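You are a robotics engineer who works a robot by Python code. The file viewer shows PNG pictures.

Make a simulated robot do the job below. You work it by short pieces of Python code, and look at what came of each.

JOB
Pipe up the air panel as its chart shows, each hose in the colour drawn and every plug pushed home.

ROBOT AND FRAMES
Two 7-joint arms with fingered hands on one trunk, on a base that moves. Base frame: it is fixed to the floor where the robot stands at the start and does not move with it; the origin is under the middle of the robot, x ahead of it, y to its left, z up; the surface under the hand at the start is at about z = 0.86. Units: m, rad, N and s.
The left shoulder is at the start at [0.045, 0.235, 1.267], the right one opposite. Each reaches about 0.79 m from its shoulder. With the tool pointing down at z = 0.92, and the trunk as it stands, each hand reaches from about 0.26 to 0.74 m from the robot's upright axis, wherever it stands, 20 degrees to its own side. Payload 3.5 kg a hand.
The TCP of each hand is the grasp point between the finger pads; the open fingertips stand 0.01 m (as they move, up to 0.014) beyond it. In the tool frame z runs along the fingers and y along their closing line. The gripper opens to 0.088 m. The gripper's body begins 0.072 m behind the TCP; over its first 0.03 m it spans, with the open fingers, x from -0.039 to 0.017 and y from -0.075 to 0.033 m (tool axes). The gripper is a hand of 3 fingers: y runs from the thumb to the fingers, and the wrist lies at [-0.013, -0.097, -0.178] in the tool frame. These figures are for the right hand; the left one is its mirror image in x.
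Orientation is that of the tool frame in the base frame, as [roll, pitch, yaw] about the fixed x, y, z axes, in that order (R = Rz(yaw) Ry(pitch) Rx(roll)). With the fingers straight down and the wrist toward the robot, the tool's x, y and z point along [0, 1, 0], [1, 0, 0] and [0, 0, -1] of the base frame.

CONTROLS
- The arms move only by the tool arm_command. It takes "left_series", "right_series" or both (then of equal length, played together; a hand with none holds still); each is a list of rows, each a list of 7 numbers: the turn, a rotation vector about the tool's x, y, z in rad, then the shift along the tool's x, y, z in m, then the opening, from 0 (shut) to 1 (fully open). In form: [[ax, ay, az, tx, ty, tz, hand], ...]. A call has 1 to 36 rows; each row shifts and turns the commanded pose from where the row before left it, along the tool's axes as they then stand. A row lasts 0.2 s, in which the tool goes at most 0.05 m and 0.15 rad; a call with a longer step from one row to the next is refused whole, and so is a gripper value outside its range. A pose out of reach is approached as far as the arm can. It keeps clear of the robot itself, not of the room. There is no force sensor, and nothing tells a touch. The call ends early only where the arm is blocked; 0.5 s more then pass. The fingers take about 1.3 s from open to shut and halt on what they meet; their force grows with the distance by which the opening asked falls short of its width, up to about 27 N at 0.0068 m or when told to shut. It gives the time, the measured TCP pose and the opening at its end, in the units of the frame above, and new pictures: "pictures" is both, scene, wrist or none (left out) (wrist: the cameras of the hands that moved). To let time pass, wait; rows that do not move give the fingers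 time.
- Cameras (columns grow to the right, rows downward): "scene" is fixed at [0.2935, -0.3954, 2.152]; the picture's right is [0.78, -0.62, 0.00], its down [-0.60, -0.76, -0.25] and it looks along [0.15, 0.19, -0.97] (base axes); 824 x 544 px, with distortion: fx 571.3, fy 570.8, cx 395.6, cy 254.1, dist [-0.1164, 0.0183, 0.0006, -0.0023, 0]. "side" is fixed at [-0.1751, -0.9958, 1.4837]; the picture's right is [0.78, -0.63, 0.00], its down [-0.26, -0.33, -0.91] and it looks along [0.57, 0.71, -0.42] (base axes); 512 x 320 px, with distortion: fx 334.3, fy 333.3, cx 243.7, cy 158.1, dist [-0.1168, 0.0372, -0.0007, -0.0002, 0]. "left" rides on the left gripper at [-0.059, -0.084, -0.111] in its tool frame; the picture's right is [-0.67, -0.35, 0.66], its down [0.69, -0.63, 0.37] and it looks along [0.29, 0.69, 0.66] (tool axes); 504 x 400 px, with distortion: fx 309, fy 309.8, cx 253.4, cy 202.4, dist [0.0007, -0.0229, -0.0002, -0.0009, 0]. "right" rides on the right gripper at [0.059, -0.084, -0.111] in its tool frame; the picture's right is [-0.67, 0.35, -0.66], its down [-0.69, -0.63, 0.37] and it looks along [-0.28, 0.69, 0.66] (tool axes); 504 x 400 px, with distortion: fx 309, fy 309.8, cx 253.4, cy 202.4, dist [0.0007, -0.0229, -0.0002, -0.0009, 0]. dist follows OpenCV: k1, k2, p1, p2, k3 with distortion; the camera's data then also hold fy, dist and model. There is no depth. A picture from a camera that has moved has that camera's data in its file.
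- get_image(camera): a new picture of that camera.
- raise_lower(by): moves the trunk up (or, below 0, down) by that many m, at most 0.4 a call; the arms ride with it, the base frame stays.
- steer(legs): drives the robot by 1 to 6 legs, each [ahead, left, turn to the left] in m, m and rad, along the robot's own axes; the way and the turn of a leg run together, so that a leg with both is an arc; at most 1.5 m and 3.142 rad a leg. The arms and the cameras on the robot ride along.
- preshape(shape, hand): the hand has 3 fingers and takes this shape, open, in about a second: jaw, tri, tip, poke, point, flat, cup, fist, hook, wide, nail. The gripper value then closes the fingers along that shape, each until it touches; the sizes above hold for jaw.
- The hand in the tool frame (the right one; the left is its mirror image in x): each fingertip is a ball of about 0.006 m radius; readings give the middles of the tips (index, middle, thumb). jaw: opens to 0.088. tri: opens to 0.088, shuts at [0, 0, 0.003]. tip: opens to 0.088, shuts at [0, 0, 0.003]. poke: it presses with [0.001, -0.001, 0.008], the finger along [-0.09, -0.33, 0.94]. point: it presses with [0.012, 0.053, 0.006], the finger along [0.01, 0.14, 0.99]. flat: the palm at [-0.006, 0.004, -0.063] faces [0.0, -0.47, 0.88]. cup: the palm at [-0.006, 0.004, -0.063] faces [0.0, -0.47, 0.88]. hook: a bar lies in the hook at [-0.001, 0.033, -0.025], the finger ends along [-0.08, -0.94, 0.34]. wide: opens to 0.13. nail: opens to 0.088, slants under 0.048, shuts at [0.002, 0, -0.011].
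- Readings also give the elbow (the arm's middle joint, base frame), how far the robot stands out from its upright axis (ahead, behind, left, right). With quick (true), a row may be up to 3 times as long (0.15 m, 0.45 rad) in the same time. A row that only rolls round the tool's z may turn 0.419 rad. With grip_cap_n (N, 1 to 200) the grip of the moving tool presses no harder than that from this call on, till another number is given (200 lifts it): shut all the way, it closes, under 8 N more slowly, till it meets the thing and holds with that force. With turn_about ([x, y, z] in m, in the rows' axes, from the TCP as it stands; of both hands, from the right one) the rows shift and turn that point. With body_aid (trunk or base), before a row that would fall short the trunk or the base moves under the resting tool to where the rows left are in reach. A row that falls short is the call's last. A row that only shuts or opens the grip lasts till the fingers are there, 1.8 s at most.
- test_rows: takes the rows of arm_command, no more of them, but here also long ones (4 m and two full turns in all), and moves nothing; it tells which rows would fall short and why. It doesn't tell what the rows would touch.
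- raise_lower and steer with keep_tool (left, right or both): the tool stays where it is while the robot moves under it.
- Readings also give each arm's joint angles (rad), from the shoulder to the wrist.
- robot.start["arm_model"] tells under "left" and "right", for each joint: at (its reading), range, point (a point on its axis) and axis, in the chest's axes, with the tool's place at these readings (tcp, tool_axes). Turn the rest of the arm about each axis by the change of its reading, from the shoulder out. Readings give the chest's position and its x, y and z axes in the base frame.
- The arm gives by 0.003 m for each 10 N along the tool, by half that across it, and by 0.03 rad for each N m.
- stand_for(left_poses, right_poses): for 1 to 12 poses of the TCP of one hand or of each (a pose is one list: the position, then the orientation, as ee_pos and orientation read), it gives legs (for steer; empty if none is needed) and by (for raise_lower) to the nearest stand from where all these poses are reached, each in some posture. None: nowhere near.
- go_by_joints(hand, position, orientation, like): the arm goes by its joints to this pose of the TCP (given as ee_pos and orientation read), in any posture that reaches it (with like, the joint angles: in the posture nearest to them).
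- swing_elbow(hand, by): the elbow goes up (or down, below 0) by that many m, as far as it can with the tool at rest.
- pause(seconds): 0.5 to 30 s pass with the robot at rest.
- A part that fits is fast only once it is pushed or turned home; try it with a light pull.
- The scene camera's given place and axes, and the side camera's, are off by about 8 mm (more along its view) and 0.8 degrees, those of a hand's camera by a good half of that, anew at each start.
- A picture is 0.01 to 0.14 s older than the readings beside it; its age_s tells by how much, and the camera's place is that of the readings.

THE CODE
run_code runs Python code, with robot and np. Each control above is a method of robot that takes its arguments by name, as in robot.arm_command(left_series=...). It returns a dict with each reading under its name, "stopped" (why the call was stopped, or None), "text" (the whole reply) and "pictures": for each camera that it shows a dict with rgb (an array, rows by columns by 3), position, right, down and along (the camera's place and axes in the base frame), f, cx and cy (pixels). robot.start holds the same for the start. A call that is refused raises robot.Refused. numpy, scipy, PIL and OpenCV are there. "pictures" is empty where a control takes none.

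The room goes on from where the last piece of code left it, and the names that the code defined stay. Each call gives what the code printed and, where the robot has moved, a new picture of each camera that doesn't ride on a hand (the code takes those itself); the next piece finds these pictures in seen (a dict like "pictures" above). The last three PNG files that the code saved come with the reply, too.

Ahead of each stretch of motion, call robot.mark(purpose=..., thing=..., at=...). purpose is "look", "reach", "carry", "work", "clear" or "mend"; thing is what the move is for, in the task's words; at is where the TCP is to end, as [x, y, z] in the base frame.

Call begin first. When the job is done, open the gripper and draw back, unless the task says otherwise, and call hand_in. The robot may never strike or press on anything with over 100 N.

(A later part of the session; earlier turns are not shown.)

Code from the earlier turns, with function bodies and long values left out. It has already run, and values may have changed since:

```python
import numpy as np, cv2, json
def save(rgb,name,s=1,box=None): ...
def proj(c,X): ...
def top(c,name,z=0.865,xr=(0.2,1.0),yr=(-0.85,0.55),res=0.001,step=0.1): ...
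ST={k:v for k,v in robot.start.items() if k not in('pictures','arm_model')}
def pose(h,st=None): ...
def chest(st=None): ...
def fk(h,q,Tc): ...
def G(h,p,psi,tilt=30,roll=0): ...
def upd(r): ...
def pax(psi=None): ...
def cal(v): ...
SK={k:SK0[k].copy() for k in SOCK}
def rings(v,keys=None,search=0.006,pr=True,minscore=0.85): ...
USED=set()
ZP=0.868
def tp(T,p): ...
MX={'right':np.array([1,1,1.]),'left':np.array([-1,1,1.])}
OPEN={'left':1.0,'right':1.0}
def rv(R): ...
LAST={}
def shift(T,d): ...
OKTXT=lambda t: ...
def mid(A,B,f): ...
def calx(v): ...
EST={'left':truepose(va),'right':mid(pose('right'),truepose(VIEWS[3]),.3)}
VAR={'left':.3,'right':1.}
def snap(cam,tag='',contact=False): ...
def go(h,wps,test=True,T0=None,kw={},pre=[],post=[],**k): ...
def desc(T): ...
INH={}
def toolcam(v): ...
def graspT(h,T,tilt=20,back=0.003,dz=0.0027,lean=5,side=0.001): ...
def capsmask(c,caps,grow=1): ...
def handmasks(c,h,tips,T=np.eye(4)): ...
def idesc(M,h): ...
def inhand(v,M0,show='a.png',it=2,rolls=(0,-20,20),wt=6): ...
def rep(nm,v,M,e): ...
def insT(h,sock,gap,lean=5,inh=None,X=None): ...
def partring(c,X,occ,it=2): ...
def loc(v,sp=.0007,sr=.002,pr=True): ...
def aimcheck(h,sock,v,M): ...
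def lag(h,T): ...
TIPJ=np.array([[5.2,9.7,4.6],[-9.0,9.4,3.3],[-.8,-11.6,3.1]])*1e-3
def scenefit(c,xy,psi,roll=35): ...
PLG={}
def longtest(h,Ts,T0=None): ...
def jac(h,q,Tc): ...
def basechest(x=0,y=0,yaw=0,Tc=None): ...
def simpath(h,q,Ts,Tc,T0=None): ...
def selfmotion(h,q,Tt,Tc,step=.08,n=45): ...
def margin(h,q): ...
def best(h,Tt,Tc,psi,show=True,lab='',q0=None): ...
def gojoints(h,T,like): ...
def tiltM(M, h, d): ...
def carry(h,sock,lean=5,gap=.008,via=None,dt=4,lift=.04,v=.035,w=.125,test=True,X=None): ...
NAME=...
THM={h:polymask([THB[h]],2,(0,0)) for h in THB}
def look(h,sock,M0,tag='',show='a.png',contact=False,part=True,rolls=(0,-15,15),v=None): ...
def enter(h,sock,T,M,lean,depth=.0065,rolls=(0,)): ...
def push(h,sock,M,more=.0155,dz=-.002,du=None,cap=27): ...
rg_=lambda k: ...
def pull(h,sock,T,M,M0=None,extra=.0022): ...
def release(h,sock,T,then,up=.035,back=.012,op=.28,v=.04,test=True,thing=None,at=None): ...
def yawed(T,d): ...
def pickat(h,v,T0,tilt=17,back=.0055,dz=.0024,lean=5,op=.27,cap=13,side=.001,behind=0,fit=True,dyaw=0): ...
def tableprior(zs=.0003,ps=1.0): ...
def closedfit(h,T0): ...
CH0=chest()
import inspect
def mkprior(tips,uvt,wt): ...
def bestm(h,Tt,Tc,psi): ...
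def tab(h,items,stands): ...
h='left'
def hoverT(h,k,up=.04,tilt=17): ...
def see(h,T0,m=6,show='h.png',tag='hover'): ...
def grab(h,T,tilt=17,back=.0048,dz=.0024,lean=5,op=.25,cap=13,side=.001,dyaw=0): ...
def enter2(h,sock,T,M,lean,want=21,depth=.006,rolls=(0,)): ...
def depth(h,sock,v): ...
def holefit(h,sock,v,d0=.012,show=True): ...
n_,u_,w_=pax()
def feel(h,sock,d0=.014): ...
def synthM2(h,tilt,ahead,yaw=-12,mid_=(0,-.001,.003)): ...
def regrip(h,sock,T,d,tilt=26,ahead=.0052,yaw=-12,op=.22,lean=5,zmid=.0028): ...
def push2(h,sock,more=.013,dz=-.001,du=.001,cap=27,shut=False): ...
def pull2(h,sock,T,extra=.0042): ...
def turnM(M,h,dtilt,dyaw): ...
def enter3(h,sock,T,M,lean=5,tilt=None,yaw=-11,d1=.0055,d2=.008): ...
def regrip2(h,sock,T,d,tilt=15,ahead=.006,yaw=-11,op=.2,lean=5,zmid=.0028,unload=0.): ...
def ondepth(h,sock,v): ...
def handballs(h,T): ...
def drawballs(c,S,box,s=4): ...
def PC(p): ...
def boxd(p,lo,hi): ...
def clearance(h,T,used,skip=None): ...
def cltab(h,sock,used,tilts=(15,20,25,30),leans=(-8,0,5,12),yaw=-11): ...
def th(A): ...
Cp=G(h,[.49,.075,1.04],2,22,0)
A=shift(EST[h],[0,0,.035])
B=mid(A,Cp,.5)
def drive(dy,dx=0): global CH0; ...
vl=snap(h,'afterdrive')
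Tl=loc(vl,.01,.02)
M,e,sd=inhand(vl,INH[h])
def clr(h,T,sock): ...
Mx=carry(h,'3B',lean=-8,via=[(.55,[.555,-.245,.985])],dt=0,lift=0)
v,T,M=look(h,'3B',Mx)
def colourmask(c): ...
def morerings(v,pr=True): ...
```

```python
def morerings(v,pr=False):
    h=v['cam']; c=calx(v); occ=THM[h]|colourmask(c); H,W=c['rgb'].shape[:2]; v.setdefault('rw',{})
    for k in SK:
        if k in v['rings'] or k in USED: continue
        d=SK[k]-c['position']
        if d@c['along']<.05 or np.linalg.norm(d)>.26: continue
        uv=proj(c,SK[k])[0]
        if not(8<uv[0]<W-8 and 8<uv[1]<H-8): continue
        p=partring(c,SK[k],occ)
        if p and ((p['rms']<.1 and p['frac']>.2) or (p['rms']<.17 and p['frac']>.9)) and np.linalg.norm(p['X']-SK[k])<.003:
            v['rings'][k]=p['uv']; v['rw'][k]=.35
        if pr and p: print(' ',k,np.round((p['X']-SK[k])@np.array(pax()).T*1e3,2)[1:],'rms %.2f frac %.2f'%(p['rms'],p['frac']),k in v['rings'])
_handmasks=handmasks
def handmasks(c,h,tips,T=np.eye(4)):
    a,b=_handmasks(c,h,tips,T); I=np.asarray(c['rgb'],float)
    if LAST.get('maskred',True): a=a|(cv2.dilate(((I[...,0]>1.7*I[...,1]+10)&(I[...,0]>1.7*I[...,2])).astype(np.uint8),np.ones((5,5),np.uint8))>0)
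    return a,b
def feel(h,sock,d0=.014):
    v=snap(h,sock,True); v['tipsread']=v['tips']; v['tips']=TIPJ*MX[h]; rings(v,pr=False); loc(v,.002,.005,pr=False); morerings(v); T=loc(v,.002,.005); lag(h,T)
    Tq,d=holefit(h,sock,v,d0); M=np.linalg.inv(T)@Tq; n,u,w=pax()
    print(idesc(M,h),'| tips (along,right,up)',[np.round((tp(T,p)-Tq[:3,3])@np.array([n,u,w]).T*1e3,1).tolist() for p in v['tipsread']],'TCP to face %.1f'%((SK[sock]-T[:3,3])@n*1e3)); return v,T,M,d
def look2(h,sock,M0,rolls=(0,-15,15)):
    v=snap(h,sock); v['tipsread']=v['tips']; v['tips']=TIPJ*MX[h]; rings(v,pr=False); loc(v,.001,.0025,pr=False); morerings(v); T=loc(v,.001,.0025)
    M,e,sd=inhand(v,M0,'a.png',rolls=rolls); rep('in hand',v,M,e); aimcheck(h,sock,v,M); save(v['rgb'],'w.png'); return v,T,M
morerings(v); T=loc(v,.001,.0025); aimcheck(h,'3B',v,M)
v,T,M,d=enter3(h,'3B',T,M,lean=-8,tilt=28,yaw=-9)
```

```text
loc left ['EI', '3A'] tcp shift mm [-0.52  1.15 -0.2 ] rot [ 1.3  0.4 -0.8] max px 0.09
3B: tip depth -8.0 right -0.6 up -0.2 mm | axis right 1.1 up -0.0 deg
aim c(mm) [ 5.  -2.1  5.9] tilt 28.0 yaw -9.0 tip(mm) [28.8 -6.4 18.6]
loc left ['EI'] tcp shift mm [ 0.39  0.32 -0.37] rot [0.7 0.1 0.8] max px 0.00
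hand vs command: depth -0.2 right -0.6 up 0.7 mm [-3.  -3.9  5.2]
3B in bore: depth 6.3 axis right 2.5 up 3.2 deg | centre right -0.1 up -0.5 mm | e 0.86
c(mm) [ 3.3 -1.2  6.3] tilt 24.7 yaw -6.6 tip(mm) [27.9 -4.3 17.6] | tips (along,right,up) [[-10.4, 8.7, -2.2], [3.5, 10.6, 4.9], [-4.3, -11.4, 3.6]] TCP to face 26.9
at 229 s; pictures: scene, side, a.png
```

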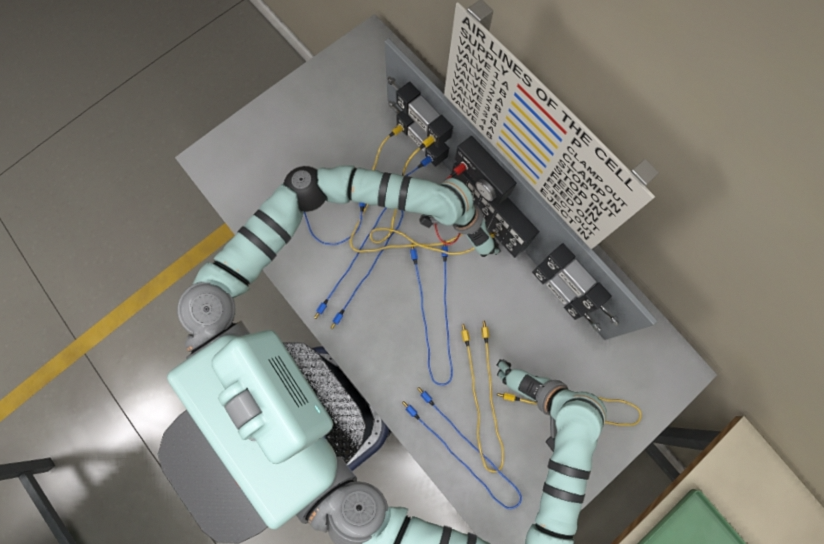

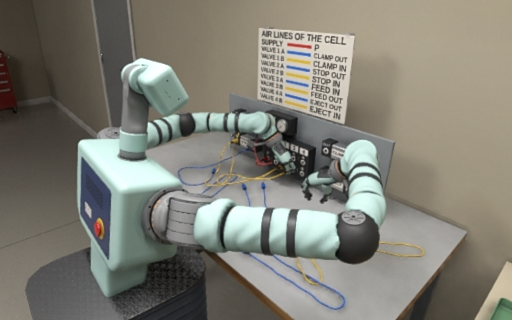

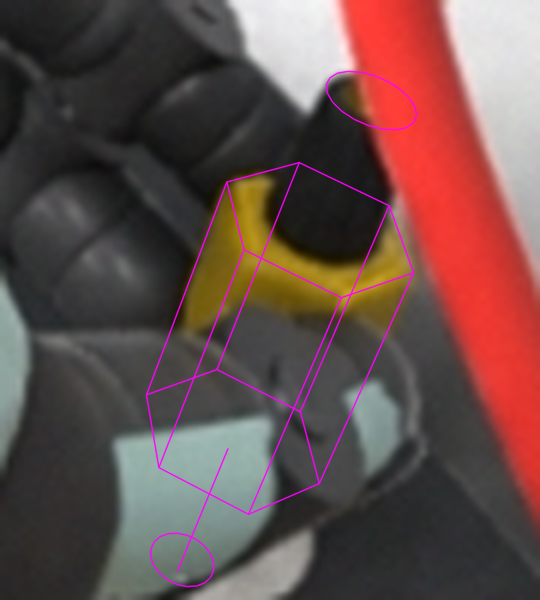

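```python
print(clr(h,shift(T,n_*.013),'3B'))
v,T,M,d=push2(h,'3B',more=.0152,dz=-.0008,du=.001); ondepth(h,'3B',v)
```

```text
valves 7 gauge 10 plugs 16
loc left ['EI'] tcp shift mm [-0.56 -0.2  -0.22] rot [ 0.3  0.3 -1. ] max px 0.00
hand vs command: depth -4.0 right 1.2 up 2.2 mm [-3.4 -2.5  5.5]
3B in bore: depth 16.5 axis right -1.0 up 3.2 deg | centre right 1.0 up -0.9 mm | e 0.80
c(mm) [ 1.8 -0.6  6.6] tilt 25.0 yaw -10.1 tip(mm) [26.2 -5.4 18. ] | tips (along,right,up) [[-10.1, 8.7, -1.7], [4.6, 9.0, 5.3], [-4.2, -9.9, 3.2]] TCP to face 15.5
3B depth on axis 14.96
at 231 s; pictures: scene, side, a.png
```

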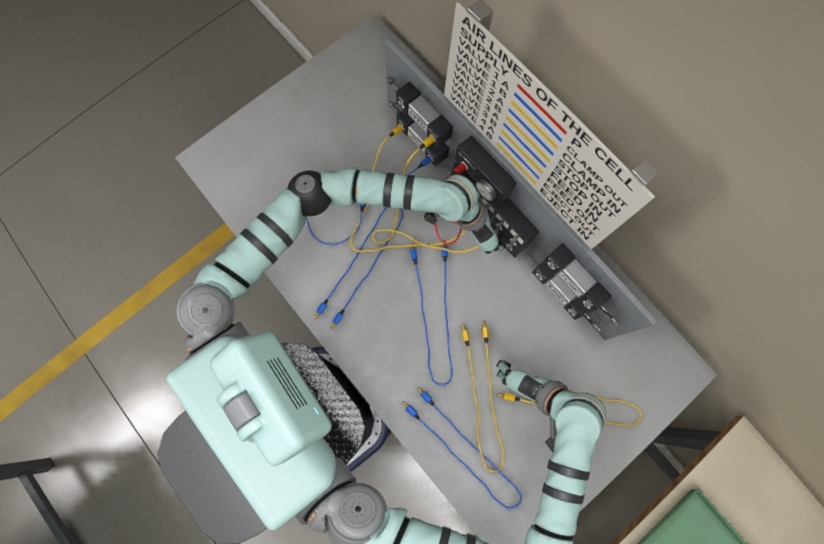

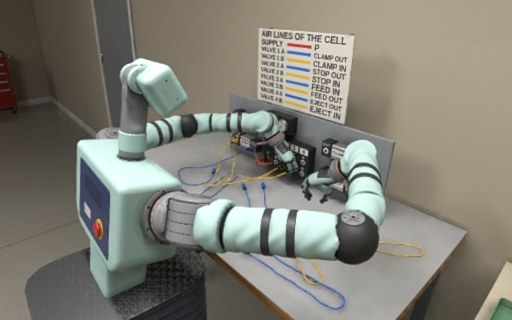

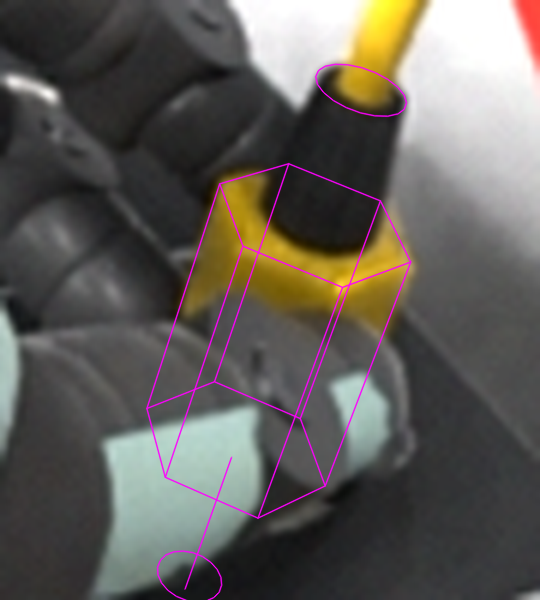

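```python
v,T,M,d=pull2(h,'3B',T); d=ondepth(h,'3B',v); save(v['rgb'],'w.png')
```

```text
loc left ['EI'] tcp shift mm [ 0.31  0.26 -0.34] rot [0.6 0.1 0.6] max px 0.00
hand vs command: depth -1.9 right 0.7 up 0.6 mm [-2.2 -3.4  5.9]
3B in bore: depth 15.2 axis right -1.5 up -0.5 deg | centre right 1.1 up 0.4 mm | e 0.93
c(mm) [ 6.8 -1.9  7.1] tilt 28.9 yaw -10.1 tip(mm) [30.4 -6.7 20. ] | tips (along,right,up) [[-14.1, 8.8, -3.3], [-1.1, 10.2, 3.7], [-3.0, -9.2, 3.9]] TCP to face 21.6
3B depth on axis 14.67
at 232 s; pictures: scene, side, a.png, w.png
```

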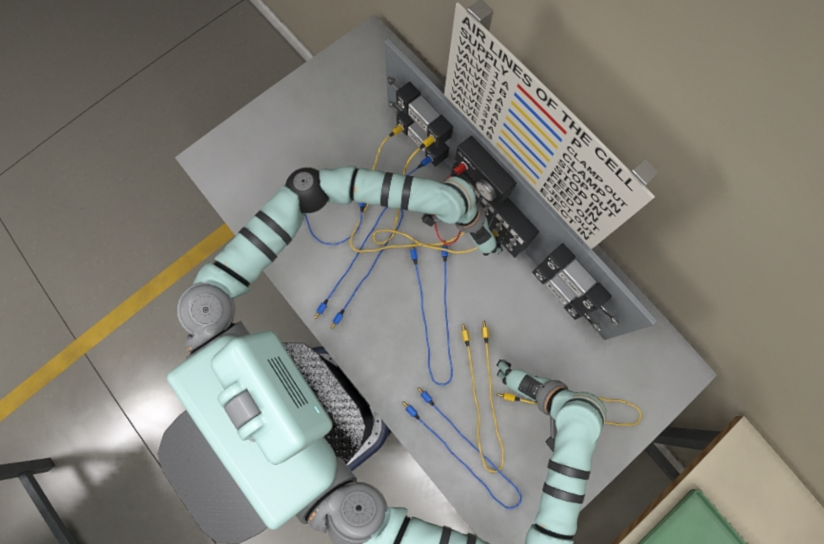

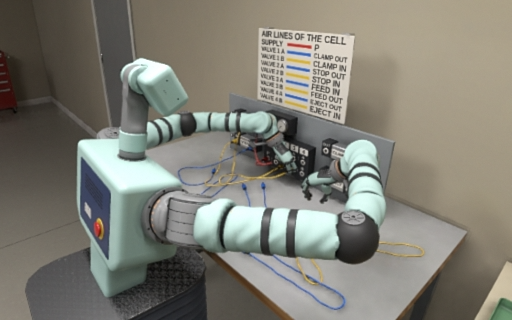

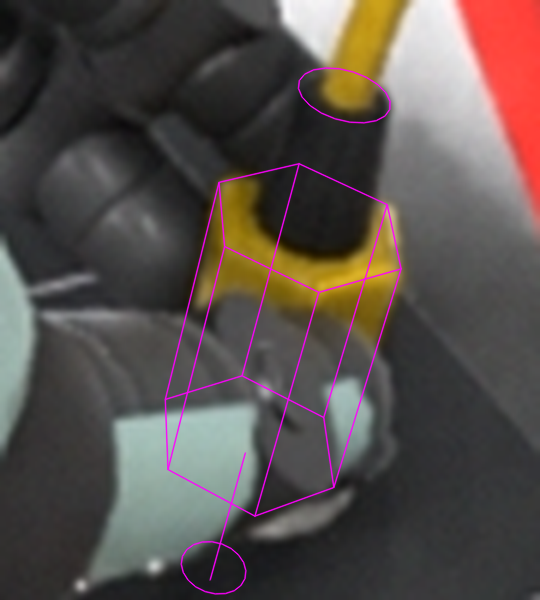

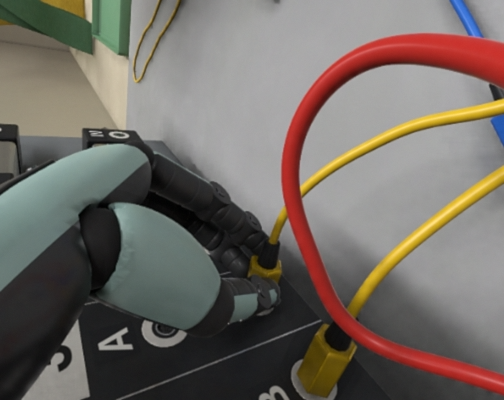

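```python
USED.add('3B')
Pk=G(h,[.44,-.09,1.05],55,17,-5)
def th(A):
    B=mid(A,Pk,.3); B[:3,3]=[.55,-.235,1.01]; C=mid(A,Pk,.65); C[:3,3]=[.475,-.19,1.045]; return [(B,.24),(C,.24),(Pk,.24)]
release(h,'3B',T,th,op=.24,up=.03,back=.022,thing='next yellow hose')
s=snap('scene'); cs=cal(s); top(cs,'top.png',ZP,(0.2,0.8),(-0.7,0.1),0.0008,0.05)
for k in('yR1a','yR1b','bC1','bC2'):
    Tq,e=scenefit(cs,PLG[k][:2,3],np.degrees(np.arctan2(PLG[k][1,0],PLG[k][0,0]))); print(k,desc(Tq),round(e,2))
    if e<.8: PLG[k]=Tq
```

```text
left at [ 0.4438 -0.0879  1.0506] err mm [3.8 2.1 0.6] mrad [-2.1  3.3 -6.1] open 0.0224 
  q [1.986, 1.566, -1.325, 2.442, 1.714, -1.363, 1.155] elbow [0.2247, 0.2142, 1.2187] chest [0.0362, -0.2701, 1.0934]
yR1a c [ 0.5268 -0.393   0.8685] yaw 56.8 pitch 0.0 roll 35.0 tip [ 0.5417 -0.3701  0.8685] 0.44
yR1b c [ 0.4874 -0.3706  0.8685] yaw 63.0 pitch 0.0 roll 35.0 tip [ 0.4998 -0.3463  0.8685] 0.45
bC1 c [ 0.575  -0.1905  0.8685] yaw 50.8 pitch 0.0 roll 35.0 tip [ 0.5923 -0.1693  0.8685] 1.39
bC2 c [ 0.5143 -0.1511  0.8685] yaw 61.7 pitch 0.0 roll 35.0 tip [ 0.5272 -0.1271  0.8685] 0.76
at 236 s; pictures: scene, side, top.png
```

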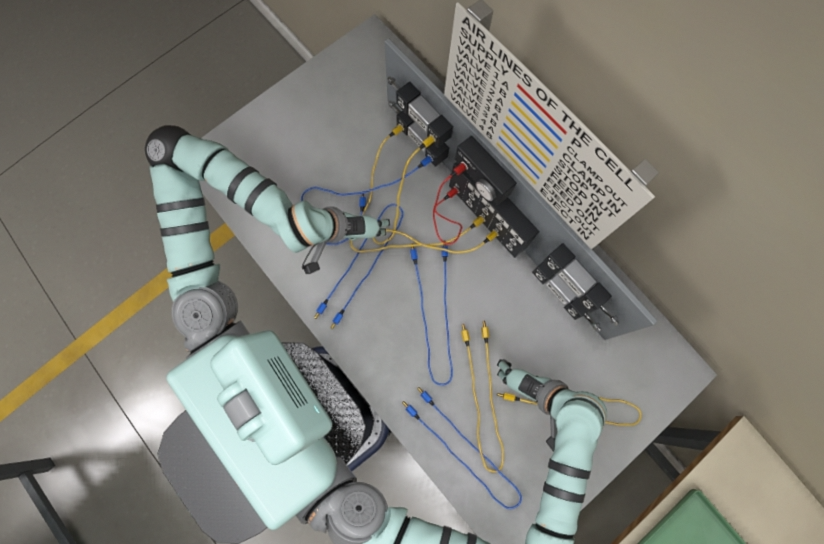

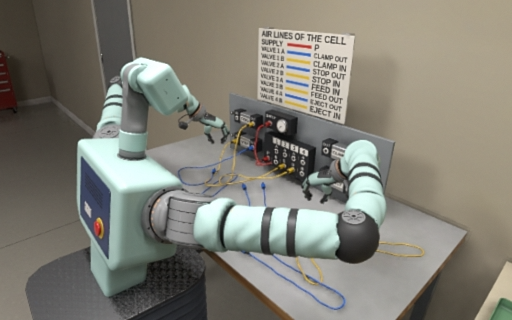

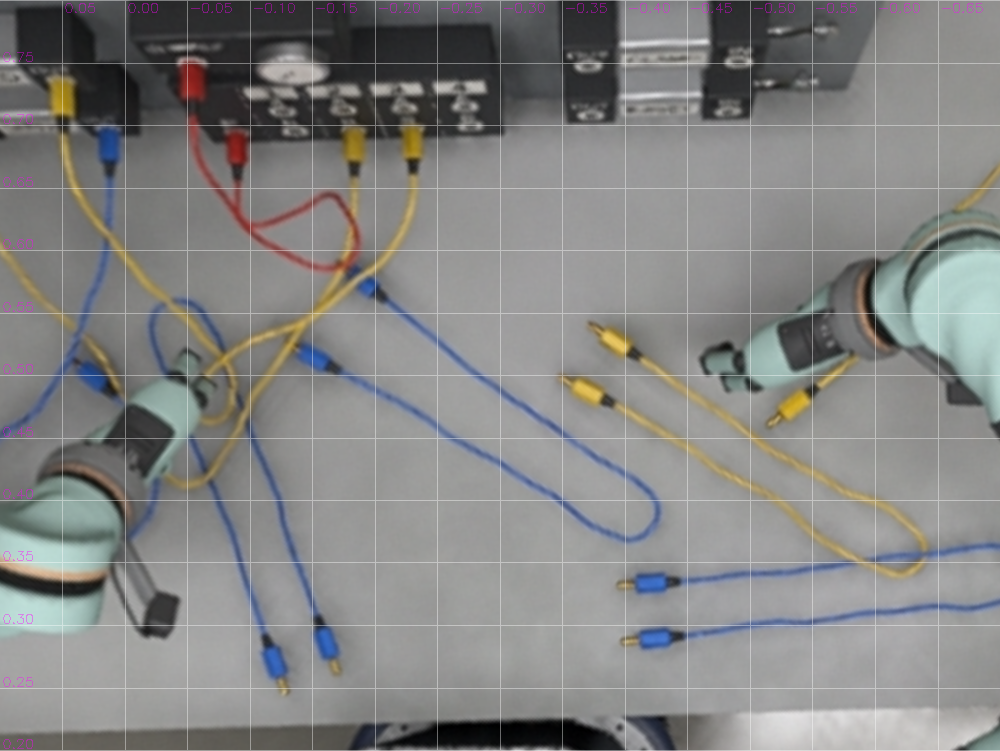

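```python
h='right'; LAST['thing']='yellow hose plug'
def posture(h,Tt,ez,psi):
    k=psi if h=='left' else -psi
    o=[(margin(h,q),q,e) for q,e in selfmotion(h,np.array([1.7,.7,-1.3,1.5,2.,-1.7,np.clip(-.4+np.radians(k)*1.3,-2.5,3.2)]),Tt,chest(),step=.04,n=70) if q[5]<0 and margin(h,q)>0]
    m=min(o,key=lambda t:abs(t[2][2]-ez)-.02*t[0]); print('posture',np.round(m[1],2),'margin %.2f'%m[0],'elbow',np.round(m[2],3)); return m[1]
def jpath(h,q1):
    q0=np.array(ST[h+'_joint angles'])
    for f in np.linspace(0,1,7): Tq,pts,_=fk(h,q0+(q1-q0)*f,chest()); print('  ',np.round(Tq[:3,3],3),'elbow',np.round(pts[3],3))
Hv=hoverT(h,'yR1b',up=.045,tilt=18); q1=posture(h,Hv,1.03,63); jpath(h,q1)
for q,e,el in simpath(h,q1,[graspT(h,PLG['yR1b'],18)],chest()): print(np.round(q,2),round(e,4),np.round(el,3))
```

```text
posture [ 1.3   0.84 -0.83  1.48  2.78 -2.03 -1.15] margin 0.08 elbow [ 0.352 -0.65   1.031]
   [ 0.495 -0.495  0.988] elbow [ 0.26  -0.757  1.127]
   [ 0.496 -0.475  0.976] elbow [ 0.28  -0.743  1.112]
   [ 0.495 -0.456  0.963] elbow [ 0.299 -0.728  1.096]
   [ 0.494 -0.436  0.951] elbow [ 0.315 -0.711  1.08 ]
   [ 0.492 -0.416  0.939] elbow [ 0.33  -0.692  1.064]
   [ 0.489 -0.395  0.927] elbow [ 0.342 -0.672  1.047]
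   [ 0.484 -0.374  0.916] elbow [ 0.352 -0.65   1.031]
[ 1.25  0.81 -0.88  1.45  2.69 -1.96 -1.26] 0.0 [ 0.347 -0.648  1.011]
at 236 s; pictures: none, as the robot has not moved
```

```python
q1=posture(h,Hv,1.01,63)
robot.mark(purpose='reach',thing=LAST['thing'],at=list(graspT(h,PLG['yR1b'],18)[:3,3]))
r=gojoints(h,Hv,q1); print(OPEN[h])
v,T,e=see(h,PLG['yR1b'])
Tg=graspT(h,T,18,.005,.0022,5); print(longtest(h,[Tg]))
```

```text
posture [ 1.24  0.77 -0.7   1.48  2.76 -2.16 -1.03] margin 0.10 elbow [ 0.35  -0.641  1.009]
right at [ 0.4847 -0.3742  0.9167] err mm [ 0.21 -0.01  0.77] mrad [ 3.5 -2.1 -0.9] open 0.0261 
  q [1.246, 0.791, -0.707, 1.504, 2.763, -2.135, -1.031] elbow [0.3501, -0.645, 1.0092] chest [0.0376, -0.2698, 1.0918]
0.28
plug c [ 0.4873 -0.3726  0.8685] yaw 62.8 pitch -0.2 roll 51.7 tip [ 0.4998 -0.3483  0.8685] e 0.77 moved 2.0 mm
every row is in reach
at 237 s; pictures: scene, side, h.png
```

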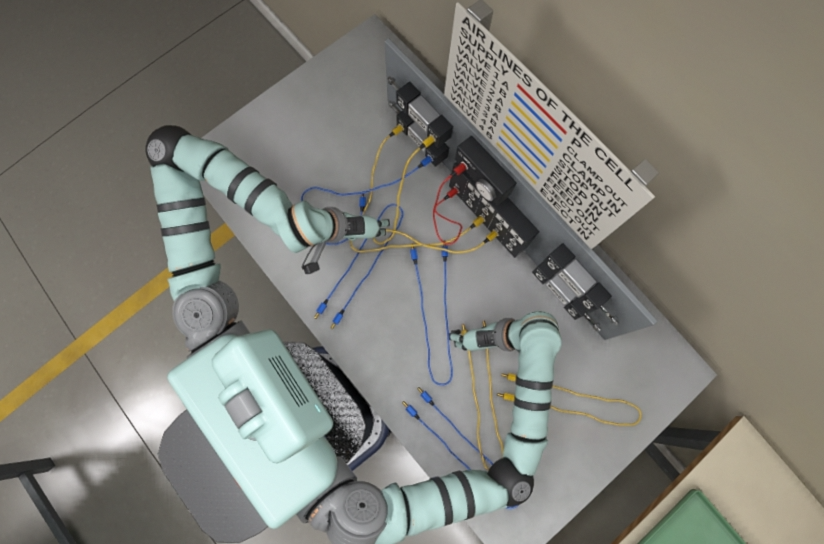

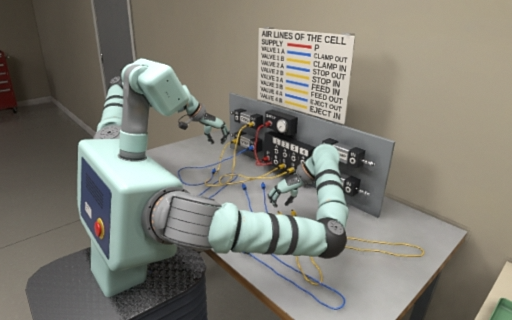

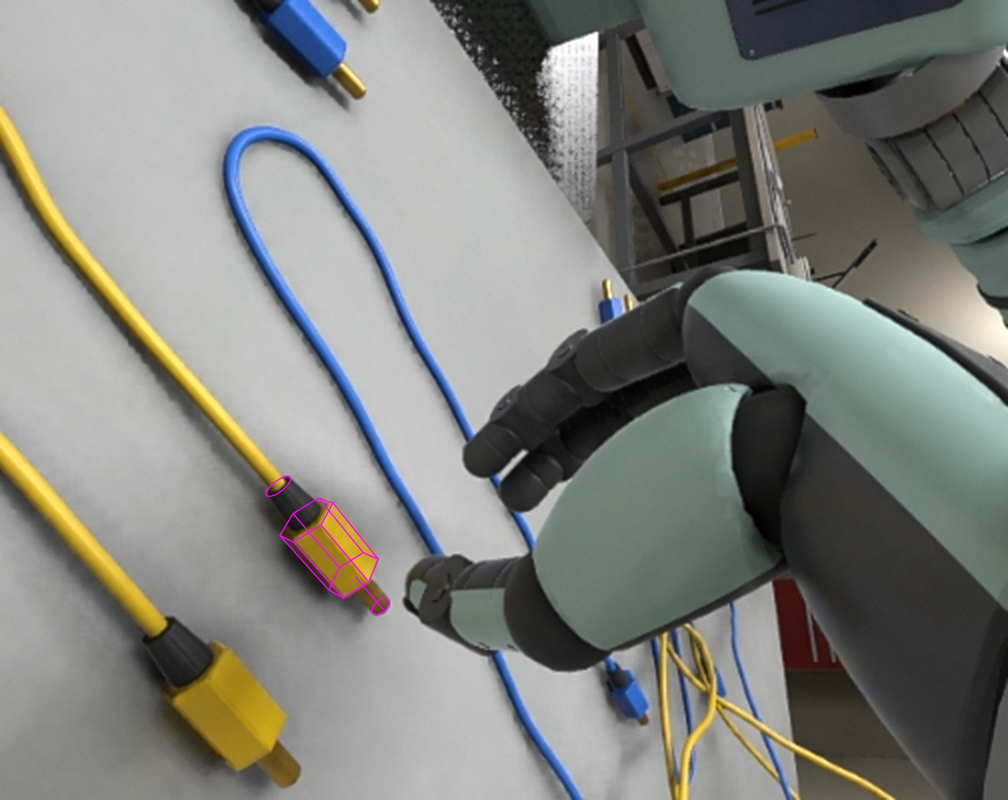

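```python
v1,M=grab(h,T,tilt=18,back=.005,dz=.0021,op=.24)
Mx=tiltM(INH[h],h,6); Ti=insT(h,'1B',.008,5,Mx)
s=snap('scene'); sd_=snap('side')
save(np.hstack([cv2.resize(np.asarray(s['rgb'][150:270,410:530],np.uint8),(720,720),interpolation=cv2.INTER_CUBIC),cv2.resize(np.asarray(sd_['rgb'][110:200,225:315],np.uint8),(720,720),interpolation=cv2.INTER_CUBIC)]),'b.png')
vl=snap('left','x'); save(vl['rgb'],'l.png')
```

```text
right at [ 0.4841 -0.3771  0.8712] err mm [-0.04 -0.47  0.57] mrad [-4.   0.9  1.9] open 0.0194 
  q [1.164, 0.754, -0.705, 1.478, 2.67, -2.119, -1.107] elbow [0.3395, -0.646, 0.9872] chest [0.0381, -0.2703, 1.0914]
closed c(mm) [-2.6 -2.6  3.1] tilt 18.2 yaw 4.2 tip(mm) [-28.5  -0.6  11.6] e 0.85 tips [[-6.0, 13.1, -2.7], [7.0, 11.3, 2.8], [-2.4, -8.8, -1.3]] c [ 0.4878 -0.3742  0.8685] yaw 67.0 pitch 0.1 roll 51.1 
[[0.0058, 0.0077, 0.004], [-0.0088, 0.0082, 0.0029], [-0.0006, -0.0135, 0.0028]]
at 240 s; pictures: scene, side, a.png, b.png, l.png
```

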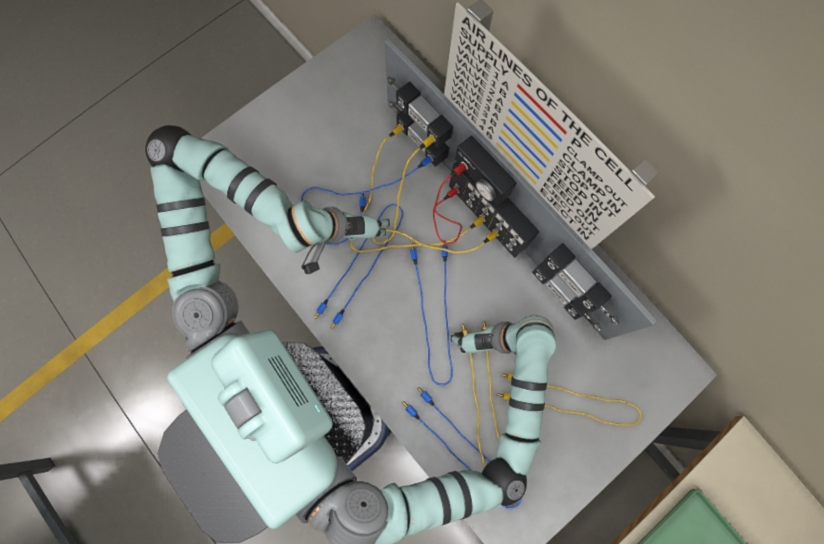

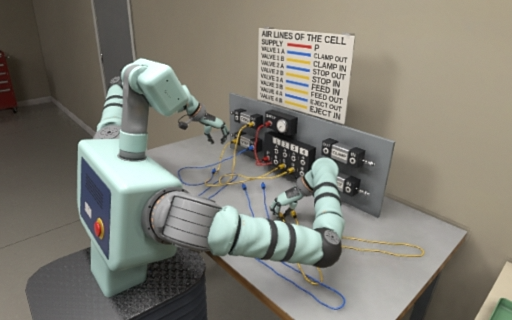

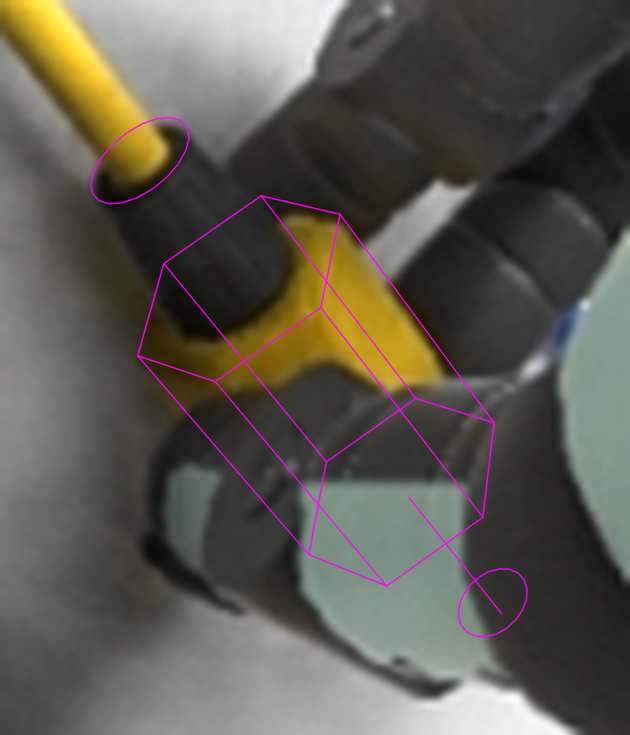

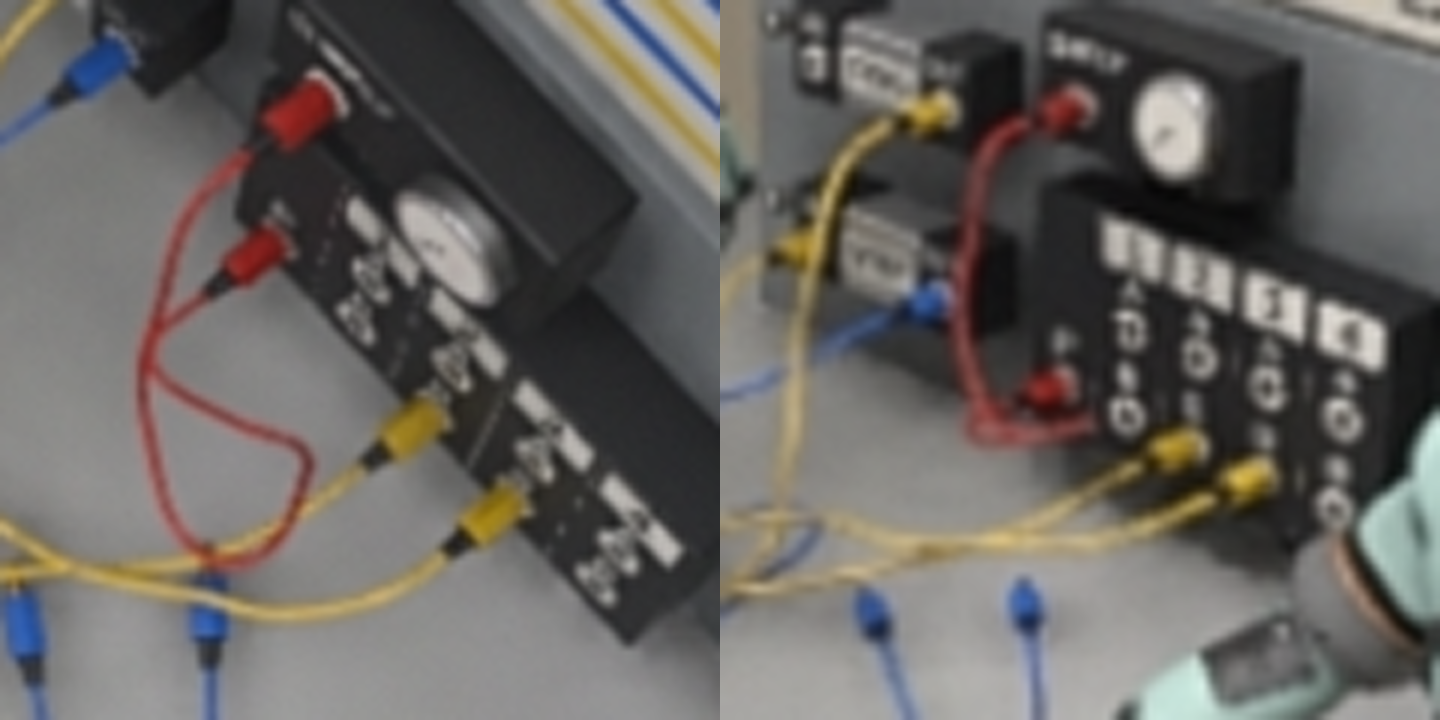

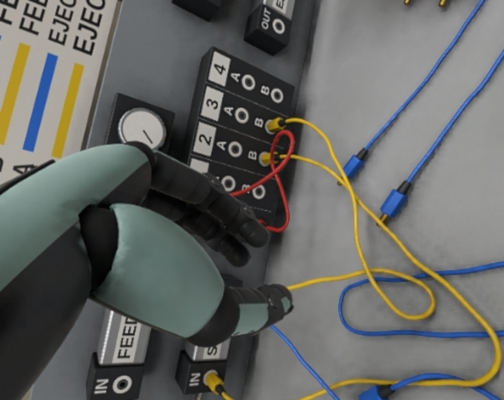

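```python
def cmask(c,col):
    I=np.asarray(c['rgb'],float); R,G_,B=I[...,0],I[...,1],I[...,2]
    m={'r':(R-np.maximum(G_,B))/(R+25)>.22,'y':((np.minimum(R,G_)-B)/(R+25)>.2)&(G_>.6*R),'b':(B-np.maximum(R,G_*.85))/(B+25)>.17}[col]
    return cv2.dilate(m.astype(np.uint8),np.ones((2,2),np.uint8))>0
def cloud(cs_,col,xr=(.48,.66),yr=(-.26,-.04),zr=(.862,1.09),res=.002):
    X=np.stack(np.meshgrid(np.arange(*xr,res),np.arange(*yr,res),np.arange(*zr,res),indexing='ij'),-1).reshape(-1,3)
    for c in cs_:
        m=cmask(c,col); H,W=m.shape; uv=np.round(proj(c,X)).astype(int); ins=(uv[:,0]>=0)&(uv[:,0]<W)&(uv[:,1]>=0)&(uv[:,1]<H)
        k=~ins; k[ins]=m[uv[ins,1],uv[ins,0]]|(c['hid'][uv[ins,1],uv[ins,0]] if 'hid' in c else False); X=X[k]
    return X
def showcloud(cl,name='c.png',xr=(.48,.70),yr=(-.26,-.04),zr=(.86,1.09),s=2500,extra=[]):
    ims=[]
    for (a,ar,sa),(b,br,sb) in(((1,yr,-1),(0,xr,-1)),((0,xr,1),(2,zr,-1)),((1,yr,-1),(2,zr,-1))):
        W,H=int((ar[1]-ar[0])*s),int(max(xr[1]-xr[0],zr[1]-zr[0])*s); im=np.full((H,W,3),255,np.uint8)
        px=lambda p:(int(((p[a]-ar[0]) if sa>0 else(ar[1]-p[a]))*s),int((br[1]-p[b])*s))
        for g in np.arange(np.ceil(ar[0]/.05)*.05,ar[1],.05): p=np.zeros(3); p[a]=g; x=px(p)[0]; cv2.line(im,(x,0),(x,H),(220,220,220)); cv2.putText(im,'%s%.2f'%('xyz'[a],g),(x,12),0,.4,(0,0,0))
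        for g in np.arange(np.ceil(br[0]/.05)*.05,br[1],.05): p=np.zeros(3); p[b]=g; y=px(p)[1]; cv2.line(im,(0,y),(W,y),(220,220,220)); cv2.putText(im,'%s%.2f'%('xyz'[b],g),(0,y),0,.4,(0,0,0))
        for p,r in extra: cv2.circle(im,px(p),int(r*s),(0,160,0),1)
        for col,X in cl.items():
            for p in X: cv2.circle(im,px(p),2,{'r':(220,0,0),'y':(220,170,0),'b':(0,60,220)}[col],-1)
        for k in SK: cv2.circle(im,px(SK[k]),5,(0,0,0),1)
        ims.append(np.pad(im,((0,0),(2,2),(0,0))))
    save(np.hstack(ims),name)
cL=calx(vl); cL['hid']=THM['left'] if False else capsmask(toolcam(vl),[[(p,r),(p+1e-4,r)] for p,r in handballs('left',np.eye(4))[:24] if (p-toolcam(vl)['position'])@toolcam(vl)['along']>.045],6)
CS_=[cal(s),cal(sd_),cL]
showcloud({'r':cloud(CS_,'r'),'y':cloud(CS_,'y')},extra=handballs(h,Ti))
```

```text
at 240 s; pictures: c.png
```

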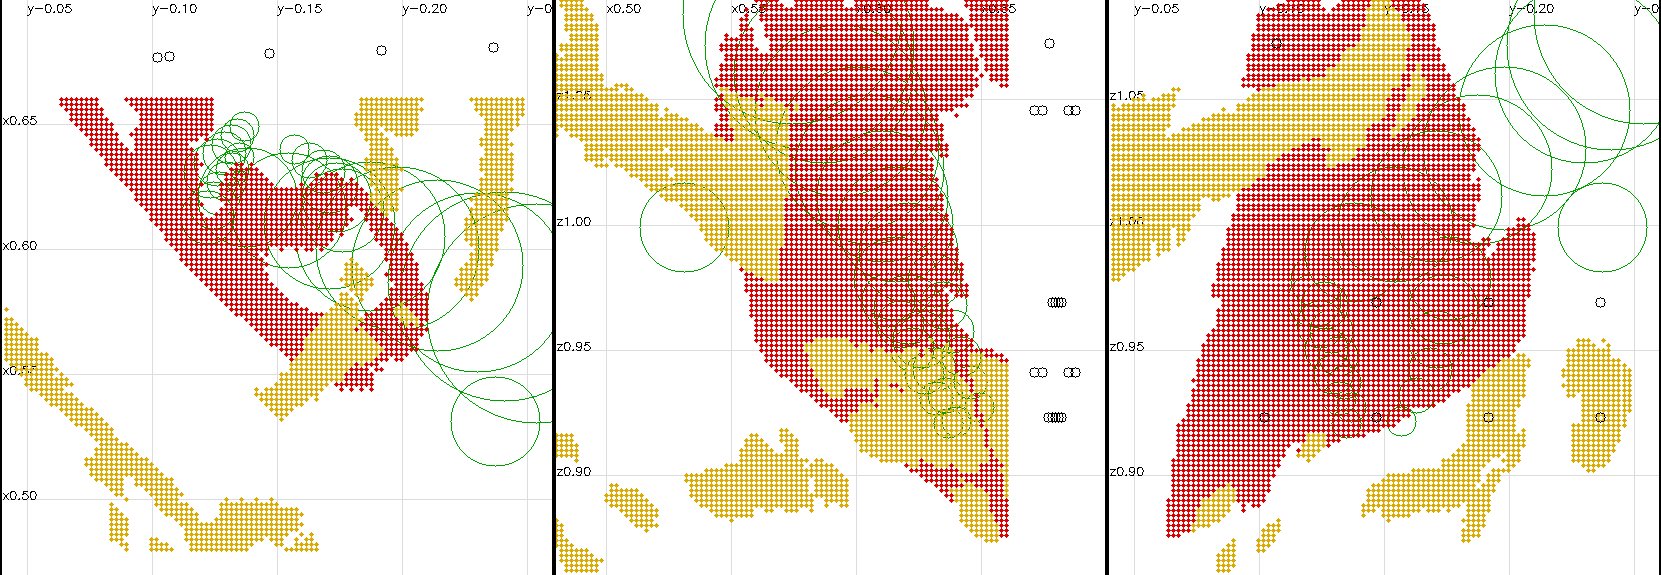

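```python
def carry2(h,sock,pts,lean=5,gap=.008,dt=4,lift=.035,v=.033,w=.12,test=True):
    # pts: (fraction of the turn, xyz, speed)
    Mx=tiltM(INH[h],h,dt); Ti=insT(h,sock,gap,lean,Mx)
    A=shift(EST[h],[0,0,lift]); wps=[(A,0,.5)] if lift else []
    for f,p,sp in pts:
        B=mid(A,Ti,f); B[:3,3]=p(Ti[:3,3]) if callable(p) else p; wps.append((B,0,sp))
    wps.append((Ti,0,.4))
    print('clear:',[clr(h,x[0],sock).split(' ')[:2] for x in wps[-4:]])
    t=longtest(h,[x[0] for x in wps]+[insT(h,sock,-.024,lean,turnM(Mx,h,3,-11))]); assert OKTXT(t),t
    if test=='show': return Mx
    robot.mark(purpose='carry',thing=LAST['thing']+' to '+NAME[sock],at=list(Ti[:3,3]))
    go(h,wps,v=v,w=w,test=False); return Mx
Mx=carry2(h,'1B',[(.5,[.55,-.31,.945],1),(.92,[.612,-.24,.963],1),(1,lambda p:[p[0]-.018,p[1]+.002,.959],.7),(1,lambda p:p+[-.014,0,.003],.5)],lean=5,dt=6)
v,T,M=look2(h,'1B',Mx)
```

```text
clear: [['plugs', '37'], ['plugs', '36'], ['plugs', '22'], ['plugs', '18']]
right at [ 0.6394 -0.1477  0.9254] err mm [-0.1  -2.26  0.08] mrad [-3.5 -3.7 -2.9] open 0.0024 
  q [1.515, 0.255, -0.799, 1.065, 1.497, -1.176, -0.387] elbow [0.3891, -0.4728, 1.0246] chest [0.0383, -0.2689, 1.0912]
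loc right ['FI', '1A'] tcp shift mm [0.48 0.26 0.52] rot [-1.2 -0.5 -0.3] max px 0.09
in hand c(mm) [-2.  -0.4  8.2] tilt 34.9 yaw 15.1 tip(mm) [-23.7   6.7  23.3] e 0.90 tips [[-5.1, 11.9, 0.4], [5.4, 7.6, 9.1], [-6.7, -10.1, 2.2]] c [ 0.6445 -0.1477  0.9181] yaw 13.5 pitch -9.2 roll 40.9 
1B: tip depth -7.1 right -6.0 up -8.8 mm | axis right -11.6 up -9.2 deg
at 245 s; pictures: scene, side, a.png, w.png
```

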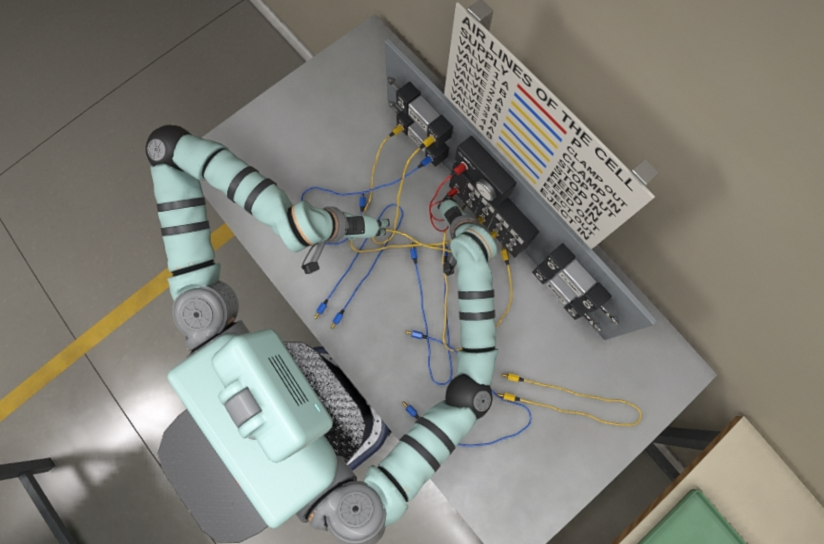

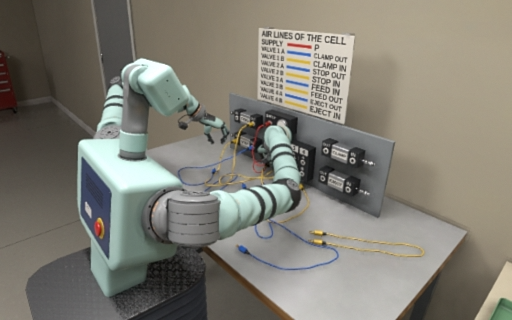

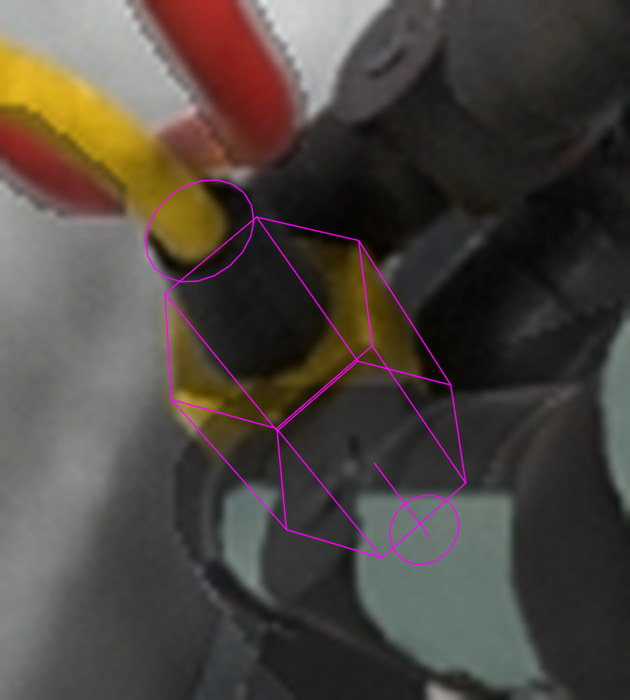

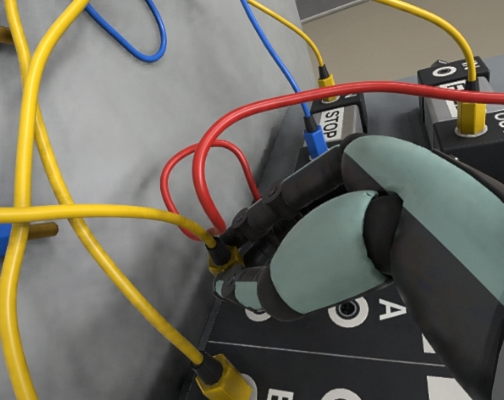

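```python
print(v['tipsread'])
v2=dict(v); v2['tips']=v['tipsread']; M2,e,sd=inhand(v2,M,'a.png',rolls=(0,-20,20)); rep('read tips',v2,M2,e); aimcheck(h,'1B',v,M2); print(sd)
M3,e,sd=inhand(v2,M,False,rolls=(0,),wt=1); rep('free',v2,M3,e); aimcheck(h,'1B',v,M3); print(sd)
s=snap('scene'); top(cal(s),'top.png',ZP,(0.2,0.8),(-0.7,0.1),0.0008,0.05)
```

```text
[[ 0.0075  0.0068  0.0051]
 [-0.009   0.008   0.0036]
 [-0.0031 -0.0124  0.0031]]
read tips c(mm) [-1.6 -1.9  6.3] tilt 34.6 yaw 14.6 tip(mm) [-23.4   5.   21.3] e 1.01 tips [[-5.7, 11.0, -2.8], [6.9, 7.6, 7.4], [-3.2, -10.3, 2.1]] c [ 0.6433 -0.1493  0.9196] yaw 13.0 pitch -9.0 roll 39.9 
1B: tip depth -8.3 right -4.2 up -7.2 mm | axis right -11.2 up -9.0 deg
[0.35 0.06 0.21 1.02 0.59 0.19]
free c(mm) [-1.7 -1.4  6.8] tilt 35.1 yaw 15.2 tip(mm) [-23.3   5.7  22. ] e 1.02 tips [[-6.0, 10.6, -2.5], [6.5, 7.0, 7.8], [-3.8, -10.8, 2.4]] c [ 0.6436 -0.1488  0.9191] yaw 13.7 pitch -9.4 roll 39.8 
1B: tip depth -8.1 right -5.0 up -7.8 mm | axis right -11.7 up -9.4 deg
[0.57 0.06 0.34 1.02 0.57 0.19]
at 245 s; pictures: a.png, top.png
```

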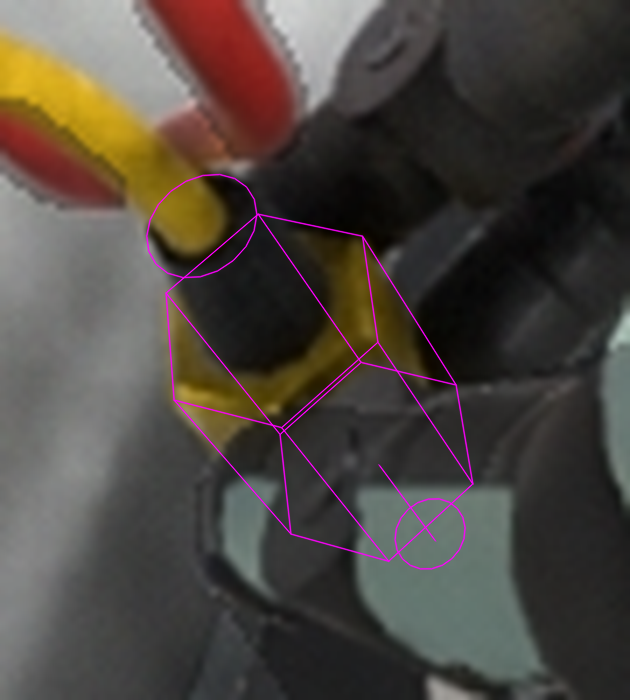

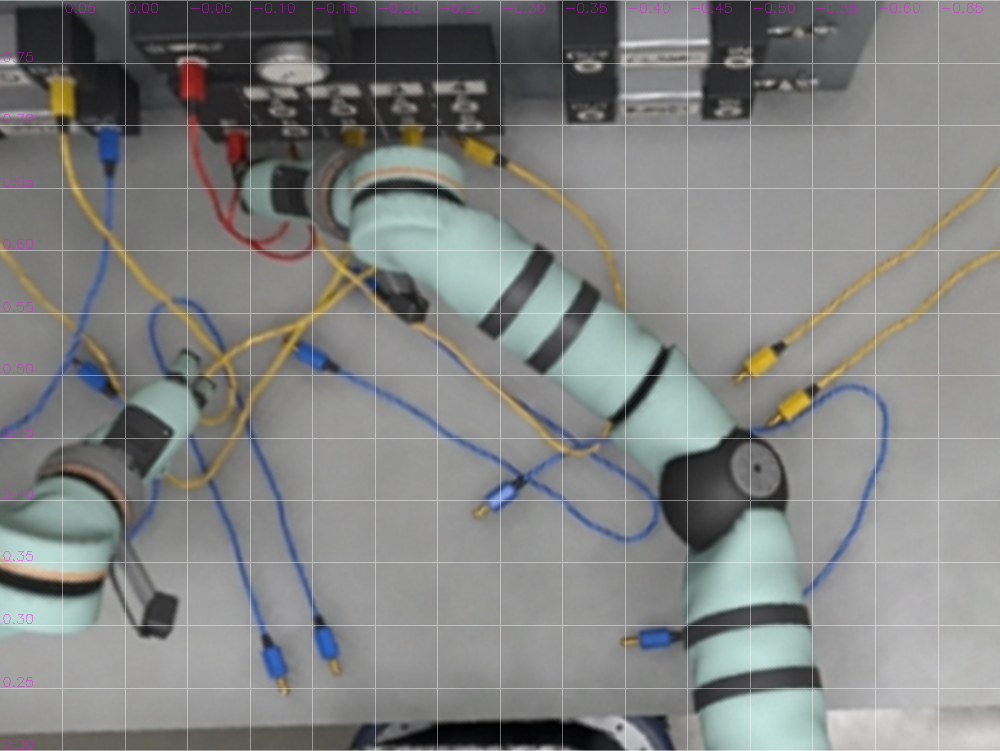

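```python
INH[h]=M3; EST[h]=T; VAR[h]=.1
Ti=insT(h,'1B',.004,5,M3); print(clr(h,Ti,'1B'))
robot.mark(purpose='work',thing=LAST['thing']+' into '+NAME['1B'],at=list(insT(h,'1B',-.015,5,M3)[:3,3]))
r=go(h,[(Ti,0)],v=.005,w=.06)
def look2(h,sock,M0,rolls=(0,-15,15),wt=3):
    v=snap(h,sock); v['tipsread']=v['tips']; v['tips']=TIPJ*MX[h]; rings(v,pr=False); loc(v,.001,.0025,pr=False); morerings(v); T=loc(v,.001,.0025)
    v2=dict(v); v2['tips']=.5*(v['tips']+v['tipsread'])
    M,e,sd=inhand(v2,M0,'a.png',rolls=rolls,wt=wt); rep('in hand',v2,M,e); aimcheck(h,sock,v,M); save(v['rgb'],'w.png'); return v,T,M
v,T,M=look2(h,'1B',M3,rolls=(0,))
```

```text
plugs 15 valves 26 gauge 60
right at [ 0.6425 -0.1442  0.9266] err mm [ 0.14  1.48 -1.27] mrad [0.3 8.4 1.4] open 0.0023 
  q [1.491, 0.269, -0.894, 1.243, 1.089, -1.145, 0.01] elbow [0.3891, -0.4771, 1.0163] chest [0.0381, -0.2688, 1.0912]
loc right ['FI', '1A'] tcp shift mm [-0.07  0.81 -0.27] rot [-0.   0.4  0.3] max px 0.06
in hand c(mm) [ 1.7 -3.4  1.7] tilt 41.4 yaw 21.7 tip(mm) [-17.4   6.7  18.5] e 0.90 tips [[3.0, 12.0, -4.0], [13.0, 7.1, 6.7], [0.2, -9.4, 0.2]] c [ 0.6411 -0.1484  0.9249] yaw 8.8 pitch -5.3 roll 37.3 
1B: tip depth -10.5 right -3.9 up -0.9 mm | axis right -7.1 up -5.3 deg
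at 247 s; pictures: scene, side, a.png, w.png
```

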